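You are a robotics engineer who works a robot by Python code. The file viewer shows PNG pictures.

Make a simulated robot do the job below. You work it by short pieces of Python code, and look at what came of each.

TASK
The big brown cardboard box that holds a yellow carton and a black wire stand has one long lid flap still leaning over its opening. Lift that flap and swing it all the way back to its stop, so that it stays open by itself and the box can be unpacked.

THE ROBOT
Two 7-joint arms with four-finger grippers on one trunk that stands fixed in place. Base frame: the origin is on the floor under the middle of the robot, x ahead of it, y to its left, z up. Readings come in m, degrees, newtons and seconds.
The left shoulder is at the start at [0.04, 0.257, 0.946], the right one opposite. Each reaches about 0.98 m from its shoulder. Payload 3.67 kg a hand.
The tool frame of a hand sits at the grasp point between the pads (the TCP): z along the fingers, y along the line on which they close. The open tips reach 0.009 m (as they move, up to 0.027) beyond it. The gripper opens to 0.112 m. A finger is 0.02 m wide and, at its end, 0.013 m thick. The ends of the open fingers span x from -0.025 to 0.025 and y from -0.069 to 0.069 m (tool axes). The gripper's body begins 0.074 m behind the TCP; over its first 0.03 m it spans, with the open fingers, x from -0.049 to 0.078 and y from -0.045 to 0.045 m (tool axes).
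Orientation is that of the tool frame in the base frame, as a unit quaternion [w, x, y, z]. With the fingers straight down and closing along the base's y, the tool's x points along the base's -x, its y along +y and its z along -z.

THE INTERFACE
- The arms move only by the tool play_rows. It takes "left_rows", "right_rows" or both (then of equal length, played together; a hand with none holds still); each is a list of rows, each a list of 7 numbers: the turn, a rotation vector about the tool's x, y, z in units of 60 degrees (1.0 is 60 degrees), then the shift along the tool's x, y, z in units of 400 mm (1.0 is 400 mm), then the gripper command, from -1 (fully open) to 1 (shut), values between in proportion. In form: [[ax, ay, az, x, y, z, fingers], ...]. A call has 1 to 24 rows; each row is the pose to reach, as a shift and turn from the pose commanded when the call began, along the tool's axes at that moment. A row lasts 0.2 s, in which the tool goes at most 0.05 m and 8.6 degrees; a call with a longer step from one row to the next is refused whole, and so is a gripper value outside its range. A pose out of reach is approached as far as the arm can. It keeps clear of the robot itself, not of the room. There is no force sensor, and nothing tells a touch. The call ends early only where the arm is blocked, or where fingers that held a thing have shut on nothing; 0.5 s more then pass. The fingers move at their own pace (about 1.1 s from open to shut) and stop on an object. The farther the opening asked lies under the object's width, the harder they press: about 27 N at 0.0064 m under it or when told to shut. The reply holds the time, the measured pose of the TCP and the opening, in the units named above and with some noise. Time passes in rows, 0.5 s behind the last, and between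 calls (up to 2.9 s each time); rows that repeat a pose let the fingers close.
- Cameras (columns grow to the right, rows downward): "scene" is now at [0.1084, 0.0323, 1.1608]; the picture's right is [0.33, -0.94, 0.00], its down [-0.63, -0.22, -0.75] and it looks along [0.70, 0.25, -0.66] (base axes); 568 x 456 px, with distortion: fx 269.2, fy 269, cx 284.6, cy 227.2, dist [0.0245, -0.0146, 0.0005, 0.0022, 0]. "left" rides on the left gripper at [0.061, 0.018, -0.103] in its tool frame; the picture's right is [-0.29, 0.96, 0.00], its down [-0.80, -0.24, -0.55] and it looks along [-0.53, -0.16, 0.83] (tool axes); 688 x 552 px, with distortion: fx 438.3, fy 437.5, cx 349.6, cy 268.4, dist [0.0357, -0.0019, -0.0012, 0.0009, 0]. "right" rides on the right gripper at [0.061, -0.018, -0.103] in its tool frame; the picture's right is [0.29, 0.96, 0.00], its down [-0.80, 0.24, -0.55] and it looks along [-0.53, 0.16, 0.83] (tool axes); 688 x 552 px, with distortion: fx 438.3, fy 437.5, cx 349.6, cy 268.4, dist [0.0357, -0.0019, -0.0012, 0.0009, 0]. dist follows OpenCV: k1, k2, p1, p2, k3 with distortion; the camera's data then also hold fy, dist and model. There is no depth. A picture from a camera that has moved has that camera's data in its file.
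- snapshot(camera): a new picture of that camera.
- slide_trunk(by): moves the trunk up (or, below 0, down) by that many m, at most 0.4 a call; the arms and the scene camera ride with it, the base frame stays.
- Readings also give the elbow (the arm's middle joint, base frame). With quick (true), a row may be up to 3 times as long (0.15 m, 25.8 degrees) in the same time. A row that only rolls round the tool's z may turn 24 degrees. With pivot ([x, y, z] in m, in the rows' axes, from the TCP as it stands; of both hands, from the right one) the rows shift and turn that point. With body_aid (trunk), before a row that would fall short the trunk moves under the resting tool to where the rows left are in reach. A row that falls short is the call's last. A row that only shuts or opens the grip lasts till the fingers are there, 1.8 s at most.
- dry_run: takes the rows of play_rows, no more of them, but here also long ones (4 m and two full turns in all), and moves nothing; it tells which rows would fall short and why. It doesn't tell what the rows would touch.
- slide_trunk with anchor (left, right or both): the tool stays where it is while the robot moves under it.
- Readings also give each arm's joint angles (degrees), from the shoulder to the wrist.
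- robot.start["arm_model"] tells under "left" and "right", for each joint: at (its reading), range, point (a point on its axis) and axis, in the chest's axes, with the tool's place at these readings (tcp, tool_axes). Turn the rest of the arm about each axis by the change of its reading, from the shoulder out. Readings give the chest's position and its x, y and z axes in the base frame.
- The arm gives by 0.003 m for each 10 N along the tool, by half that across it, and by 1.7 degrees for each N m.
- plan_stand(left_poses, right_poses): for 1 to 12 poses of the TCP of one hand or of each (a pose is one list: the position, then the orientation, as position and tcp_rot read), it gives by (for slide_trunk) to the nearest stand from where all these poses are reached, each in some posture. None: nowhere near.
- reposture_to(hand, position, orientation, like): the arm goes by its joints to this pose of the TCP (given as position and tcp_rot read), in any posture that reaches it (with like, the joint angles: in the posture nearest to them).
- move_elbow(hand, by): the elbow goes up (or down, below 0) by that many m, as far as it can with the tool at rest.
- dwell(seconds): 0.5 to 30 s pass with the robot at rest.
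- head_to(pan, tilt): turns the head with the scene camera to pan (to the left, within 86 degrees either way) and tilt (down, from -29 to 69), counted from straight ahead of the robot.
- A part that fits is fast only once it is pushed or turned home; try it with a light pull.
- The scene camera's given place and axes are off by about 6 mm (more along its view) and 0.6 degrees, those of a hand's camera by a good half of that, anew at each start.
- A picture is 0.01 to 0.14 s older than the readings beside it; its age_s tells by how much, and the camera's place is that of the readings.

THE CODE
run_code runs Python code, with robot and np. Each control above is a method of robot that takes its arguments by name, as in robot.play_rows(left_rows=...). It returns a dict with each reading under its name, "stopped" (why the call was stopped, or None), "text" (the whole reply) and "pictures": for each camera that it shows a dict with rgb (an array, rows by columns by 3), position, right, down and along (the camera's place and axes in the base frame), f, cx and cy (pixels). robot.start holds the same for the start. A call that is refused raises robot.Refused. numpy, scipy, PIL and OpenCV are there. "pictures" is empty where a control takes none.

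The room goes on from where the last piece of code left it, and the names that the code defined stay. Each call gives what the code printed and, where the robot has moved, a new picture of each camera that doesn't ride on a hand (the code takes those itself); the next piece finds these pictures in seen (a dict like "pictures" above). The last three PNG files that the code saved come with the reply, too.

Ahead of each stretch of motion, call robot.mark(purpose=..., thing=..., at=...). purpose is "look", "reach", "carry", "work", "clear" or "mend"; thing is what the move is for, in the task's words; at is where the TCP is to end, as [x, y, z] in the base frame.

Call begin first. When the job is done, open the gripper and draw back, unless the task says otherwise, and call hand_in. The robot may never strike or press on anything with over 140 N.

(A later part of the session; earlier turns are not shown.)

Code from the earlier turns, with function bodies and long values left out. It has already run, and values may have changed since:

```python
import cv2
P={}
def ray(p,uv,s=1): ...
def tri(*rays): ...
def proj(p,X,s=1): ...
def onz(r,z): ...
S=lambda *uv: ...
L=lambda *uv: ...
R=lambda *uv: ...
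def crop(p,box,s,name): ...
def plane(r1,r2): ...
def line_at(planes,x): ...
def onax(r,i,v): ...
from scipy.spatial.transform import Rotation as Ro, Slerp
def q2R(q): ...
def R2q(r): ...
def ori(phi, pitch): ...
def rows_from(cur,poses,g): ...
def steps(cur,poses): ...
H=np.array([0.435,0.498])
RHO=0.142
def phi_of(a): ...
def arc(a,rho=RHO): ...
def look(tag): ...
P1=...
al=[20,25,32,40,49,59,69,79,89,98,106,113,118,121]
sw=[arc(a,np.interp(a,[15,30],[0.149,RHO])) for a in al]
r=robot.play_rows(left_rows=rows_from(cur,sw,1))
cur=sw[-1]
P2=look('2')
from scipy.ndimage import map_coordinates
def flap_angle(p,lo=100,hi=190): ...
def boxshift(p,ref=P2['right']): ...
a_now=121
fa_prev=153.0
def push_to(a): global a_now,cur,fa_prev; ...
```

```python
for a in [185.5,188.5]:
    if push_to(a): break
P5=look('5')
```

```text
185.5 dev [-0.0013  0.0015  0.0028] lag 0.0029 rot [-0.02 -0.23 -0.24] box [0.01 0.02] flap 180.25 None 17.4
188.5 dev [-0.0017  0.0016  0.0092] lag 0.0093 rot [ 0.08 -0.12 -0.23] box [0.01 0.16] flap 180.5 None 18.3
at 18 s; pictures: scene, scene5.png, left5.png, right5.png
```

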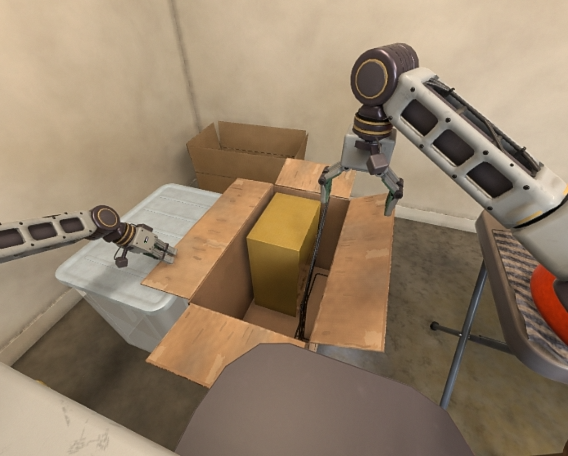

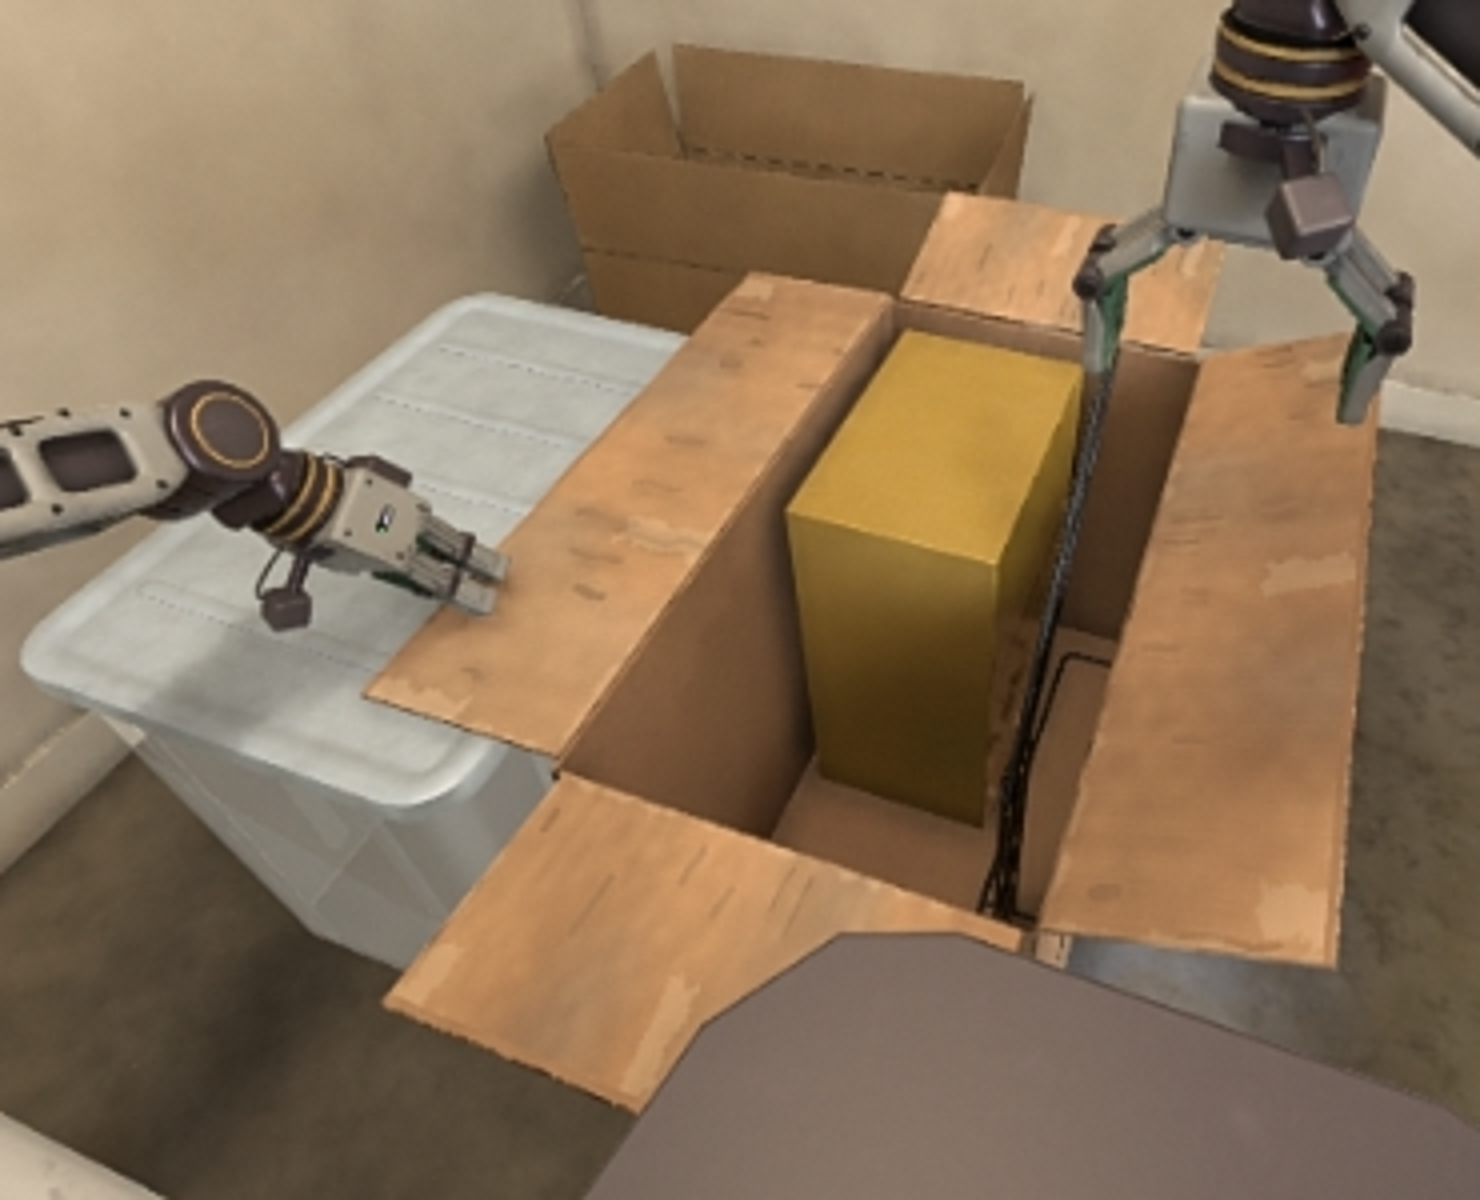

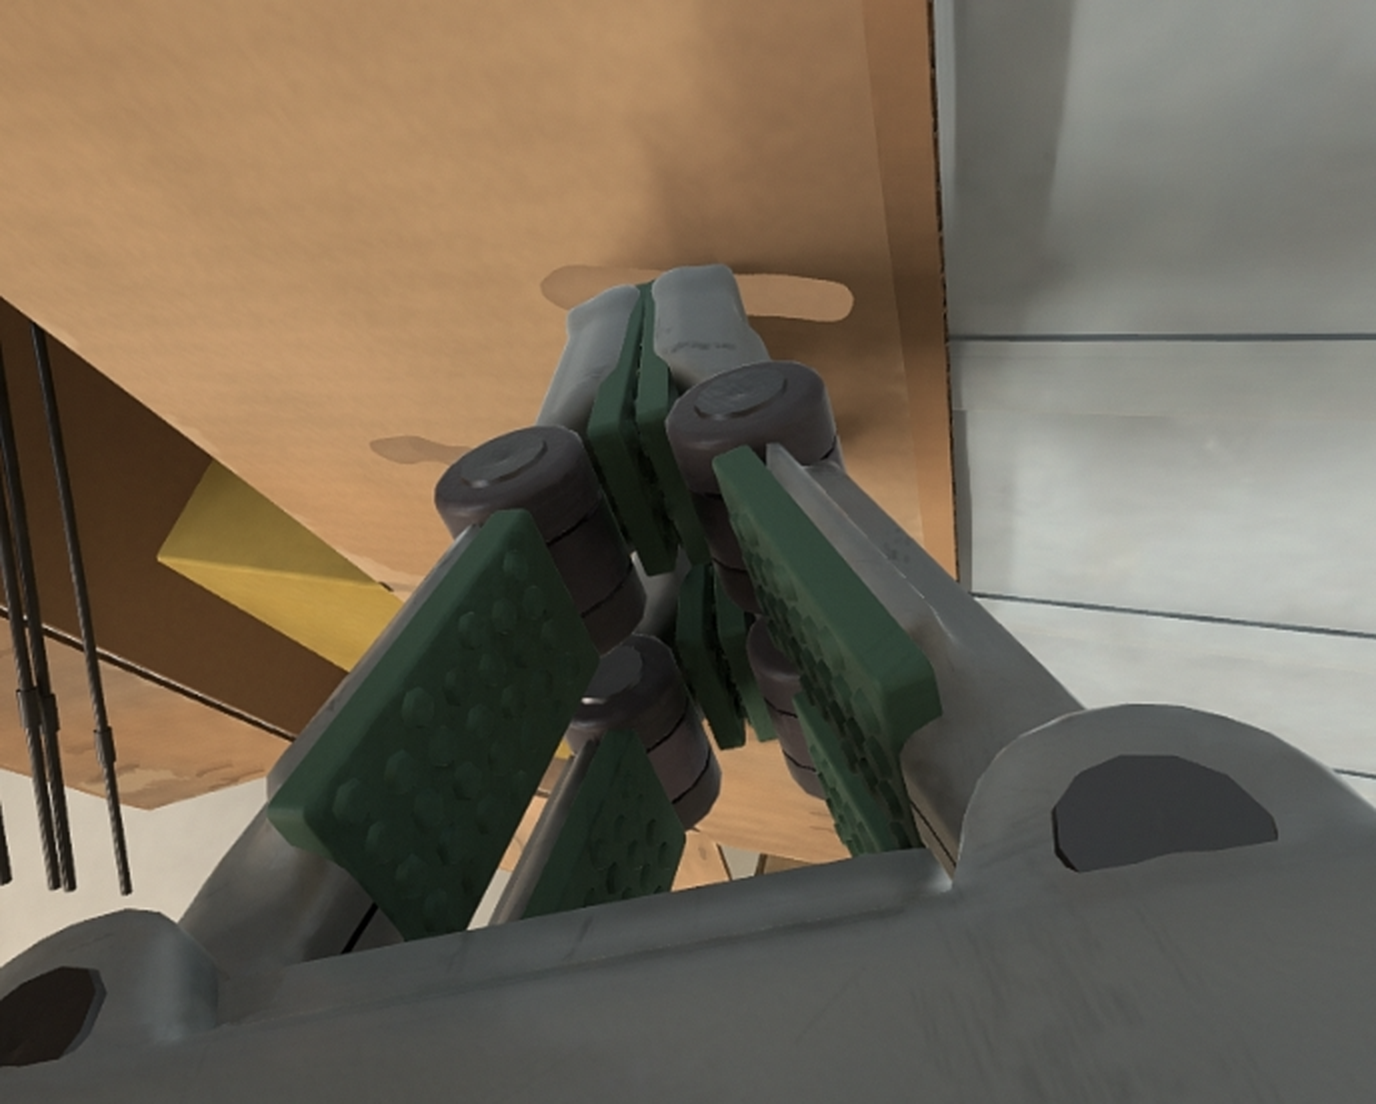

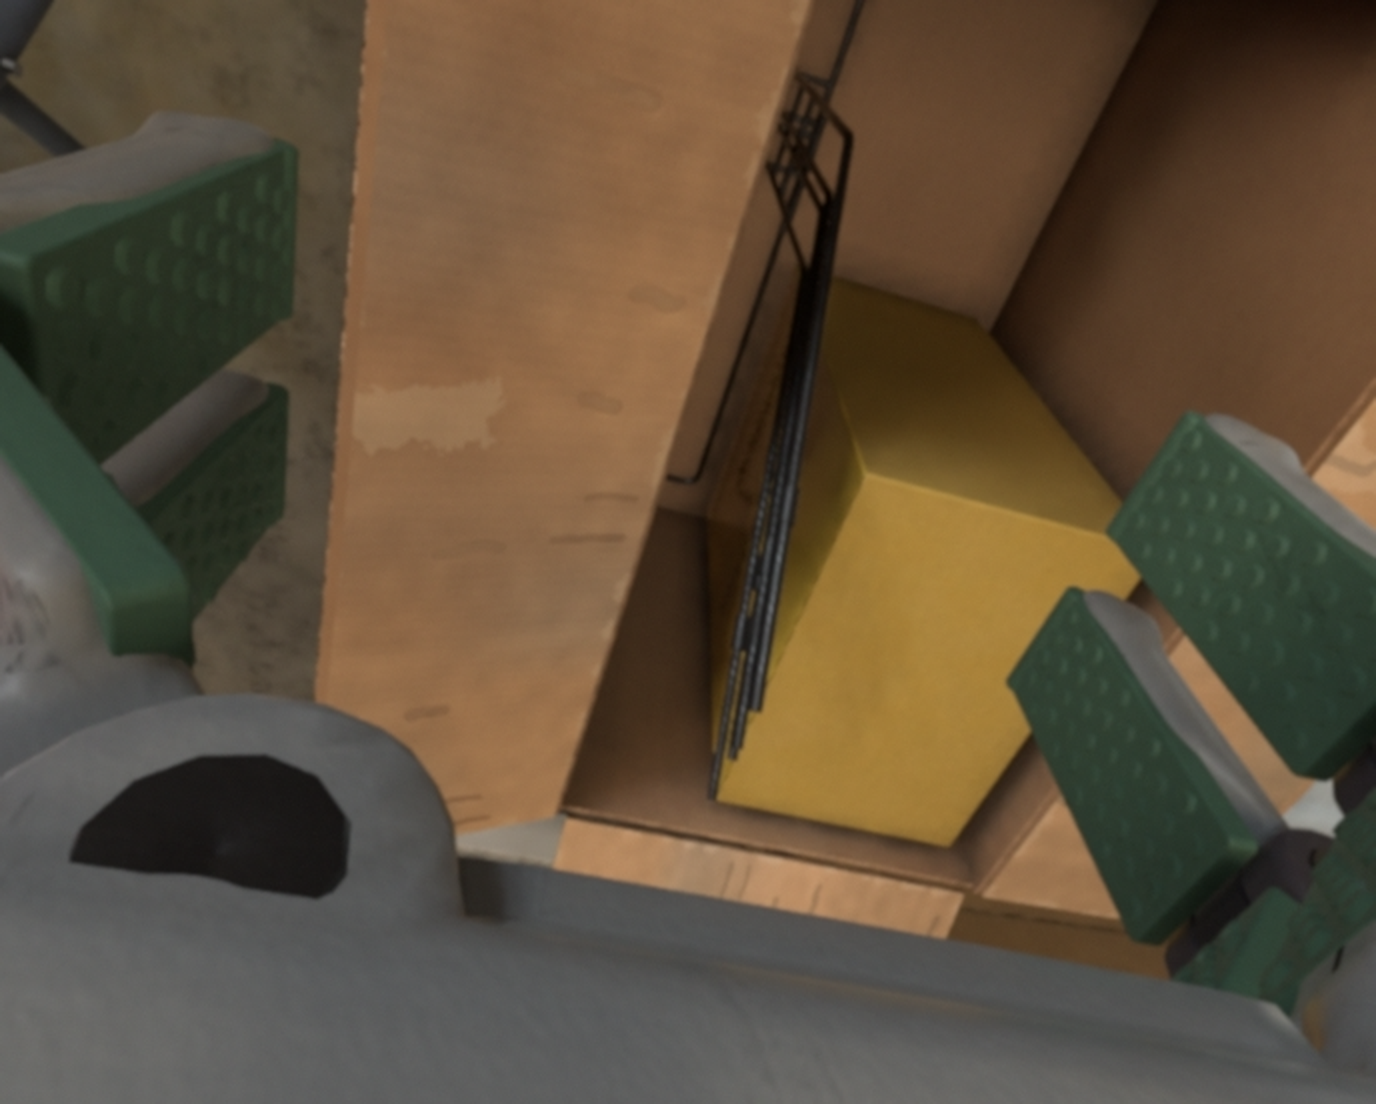

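```python
end=np.array([0.47,0.58,0.78])
N=11; u=np.arange(1,N+1)/N; u=u*u*(3-2*u)*0.85+0.15*u
sp=Slerp([0,1],Ro.concatenate([cur[1],ori(-5,15)]))
mid=np.array([cur[0][0],cur[0][1]+0.005,0.66])
ps=[((1-k)**2*cur[0]+2*k*(1-k)*mid+k*k*end,sp(k)) for k in u]
g=[1,1,1,1]+[-1]*(N-4)
print(steps(cur,ps))
robot.mark(purpose='clear',thing='long lid flap of the big brown cardboard box',at=end.tolist())
r=robot.play_rows(left_rows=rows_from(cur,ps,g)); print(r['text'],r['stopped']); cur=ps[-1]
P6=look('6'); print(flap_angle(P6['scene']),boxshift(P6['right'])-[0,0.55])
```

```text
[(0.01, 0.7), (0.02, 1.3), (0.027, 1.9), (0.032, 2.2), (0.035, 2.5), (0.035, 2.5), (0.034, 2.5), (0.031, 2.2), (0.026, 1.9), (0.018, 1.3), (0.009, 0.7)]
clock: 20.8
left_position: [0.4681, 0.58, 0.7816]
left_tcp_rot: [0.133, -0.008, 0.99, -0.04]
left_grip_width: 0.112
left_joint angles: [46.0, 105.1, -46.4, 106.8, 103.2, -71.6, 5.9]
left_elbow: [0.0059, 0.6023, 1.0093]
right_position: [0.5737, 0.041, 0.8418]
right_tcp_rot: [0.0, 0.001, 1.0, 0.0]
right_grip_width: 0.1121
right_joint angles: [80.2, 8.2, -60.3, 79.8, 73.9, -115.4, 65.4]
right_elbow: [0.3897, -0.2801, 0.9022]
left joints allow a turn about the tool's z of: [170.0, -170.0]
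trunk travel left (down, up): [-0.068, 0.446]
chest position: [0.0039, 0.0017, 0.9452]
chest axes: [[1.0, 0.0, -0.004], [0.0, 1.0, -0.0024], [0.004, 0.0024, 1.0]]
head pan, tilt: [19.6, 41.3] None
(np.float64(99.59073401533182), np.float64(180.25)) [0.0759 0.1283]
at 21 s; pictures: scene, scene6.png, left6.png, right6.png
```

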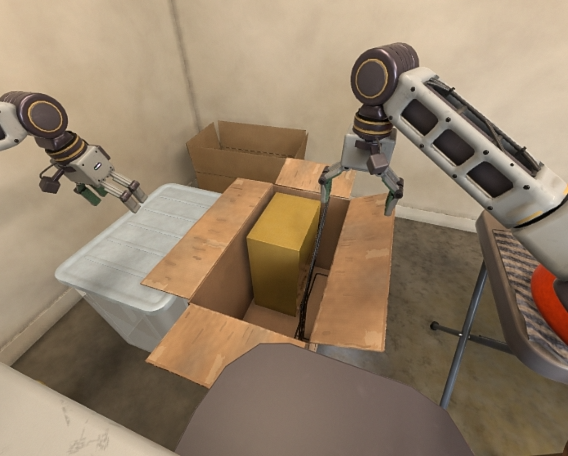

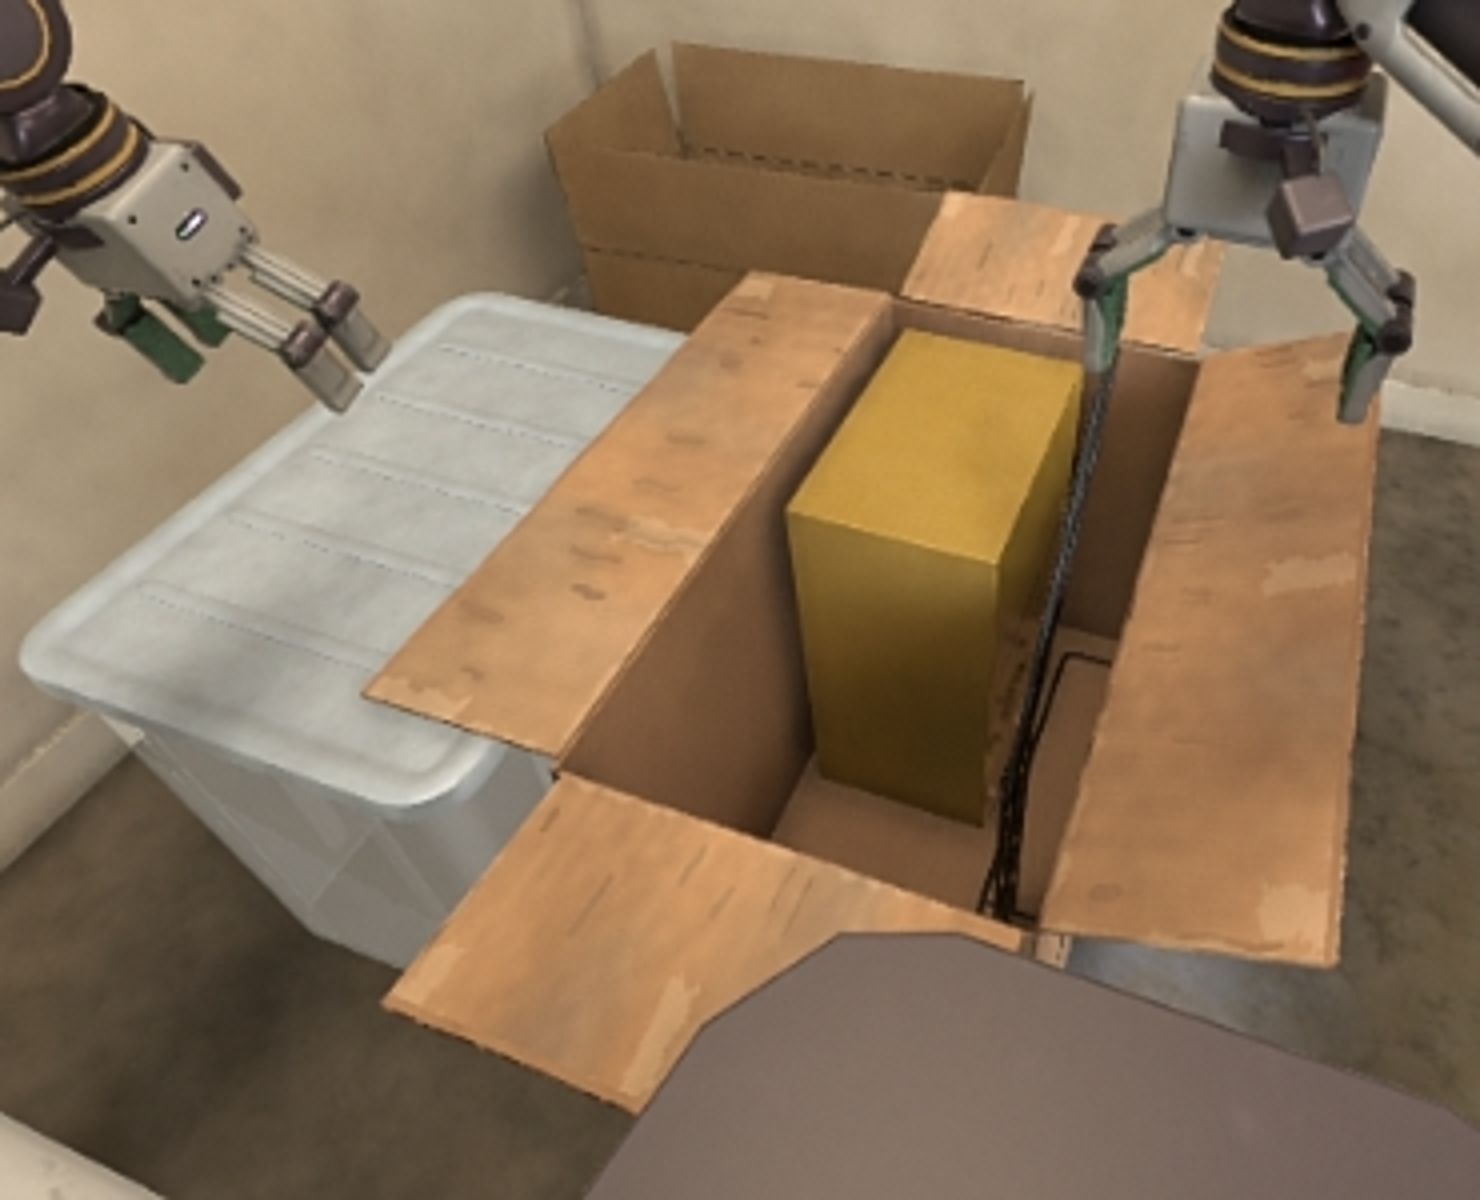

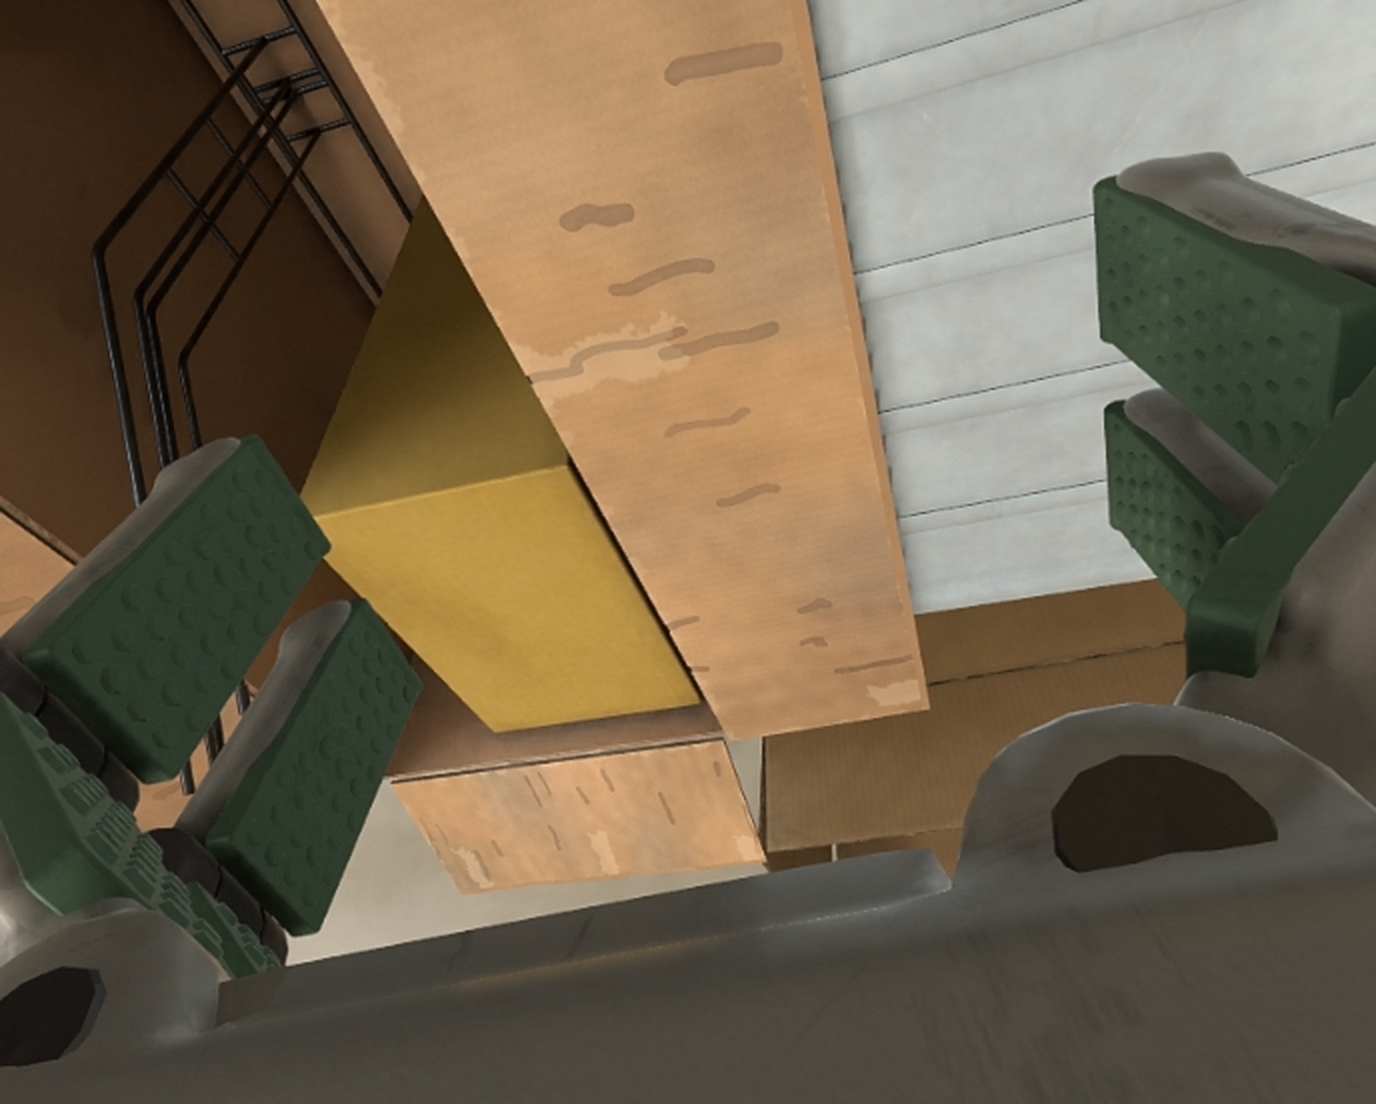

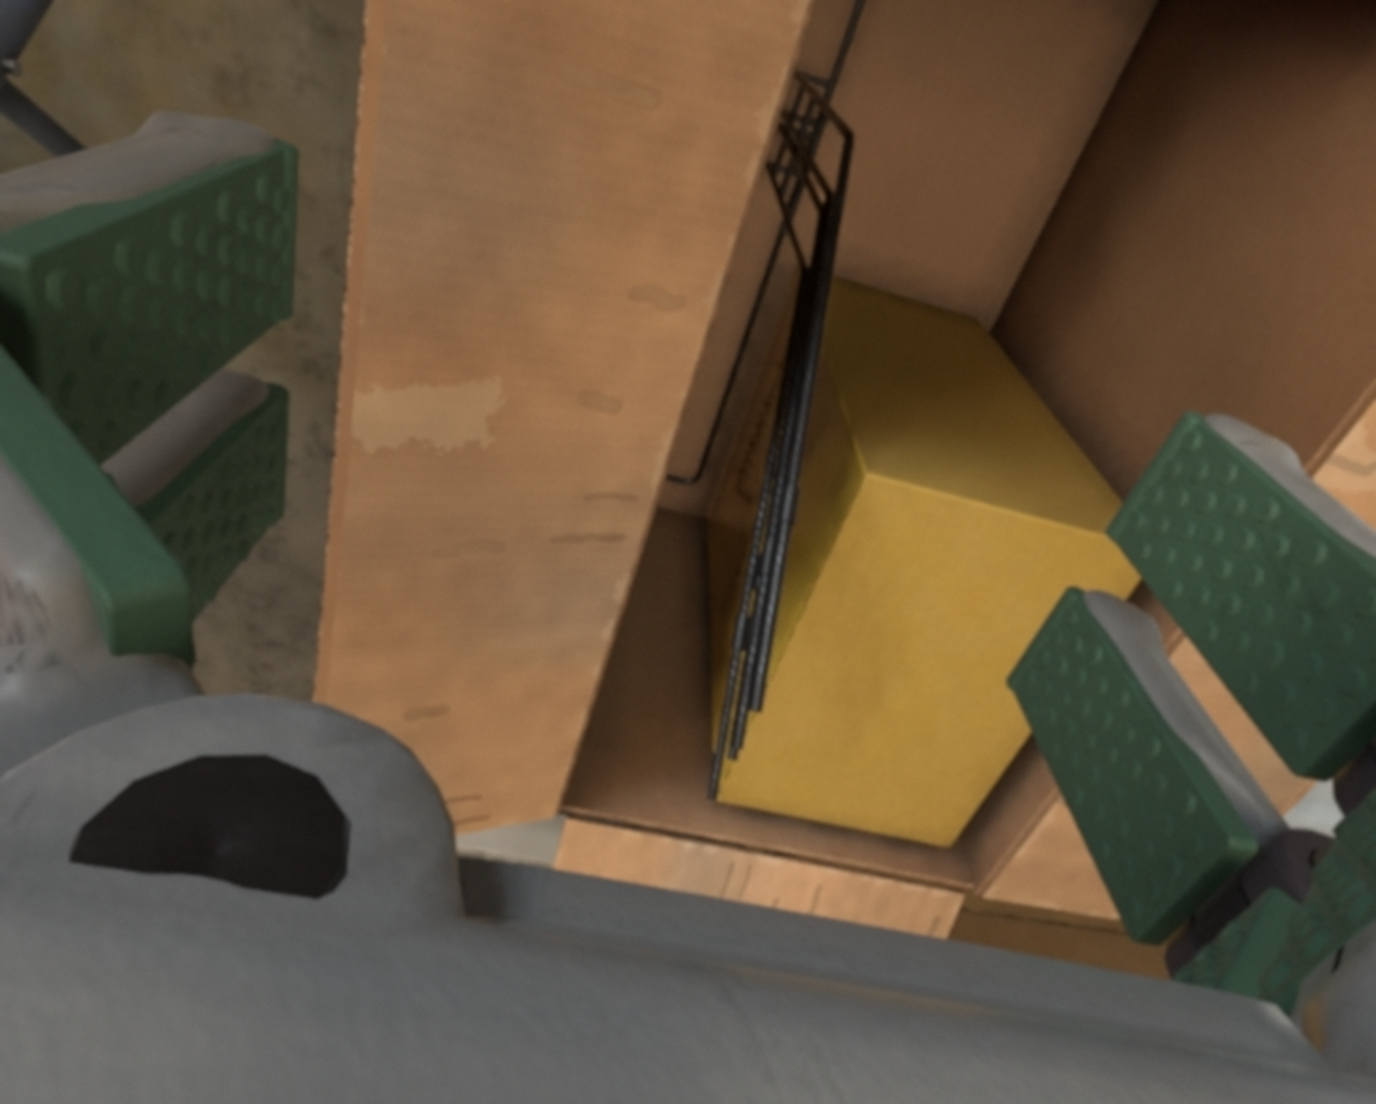

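Request:
hand_in()

```text
Handed in.
```

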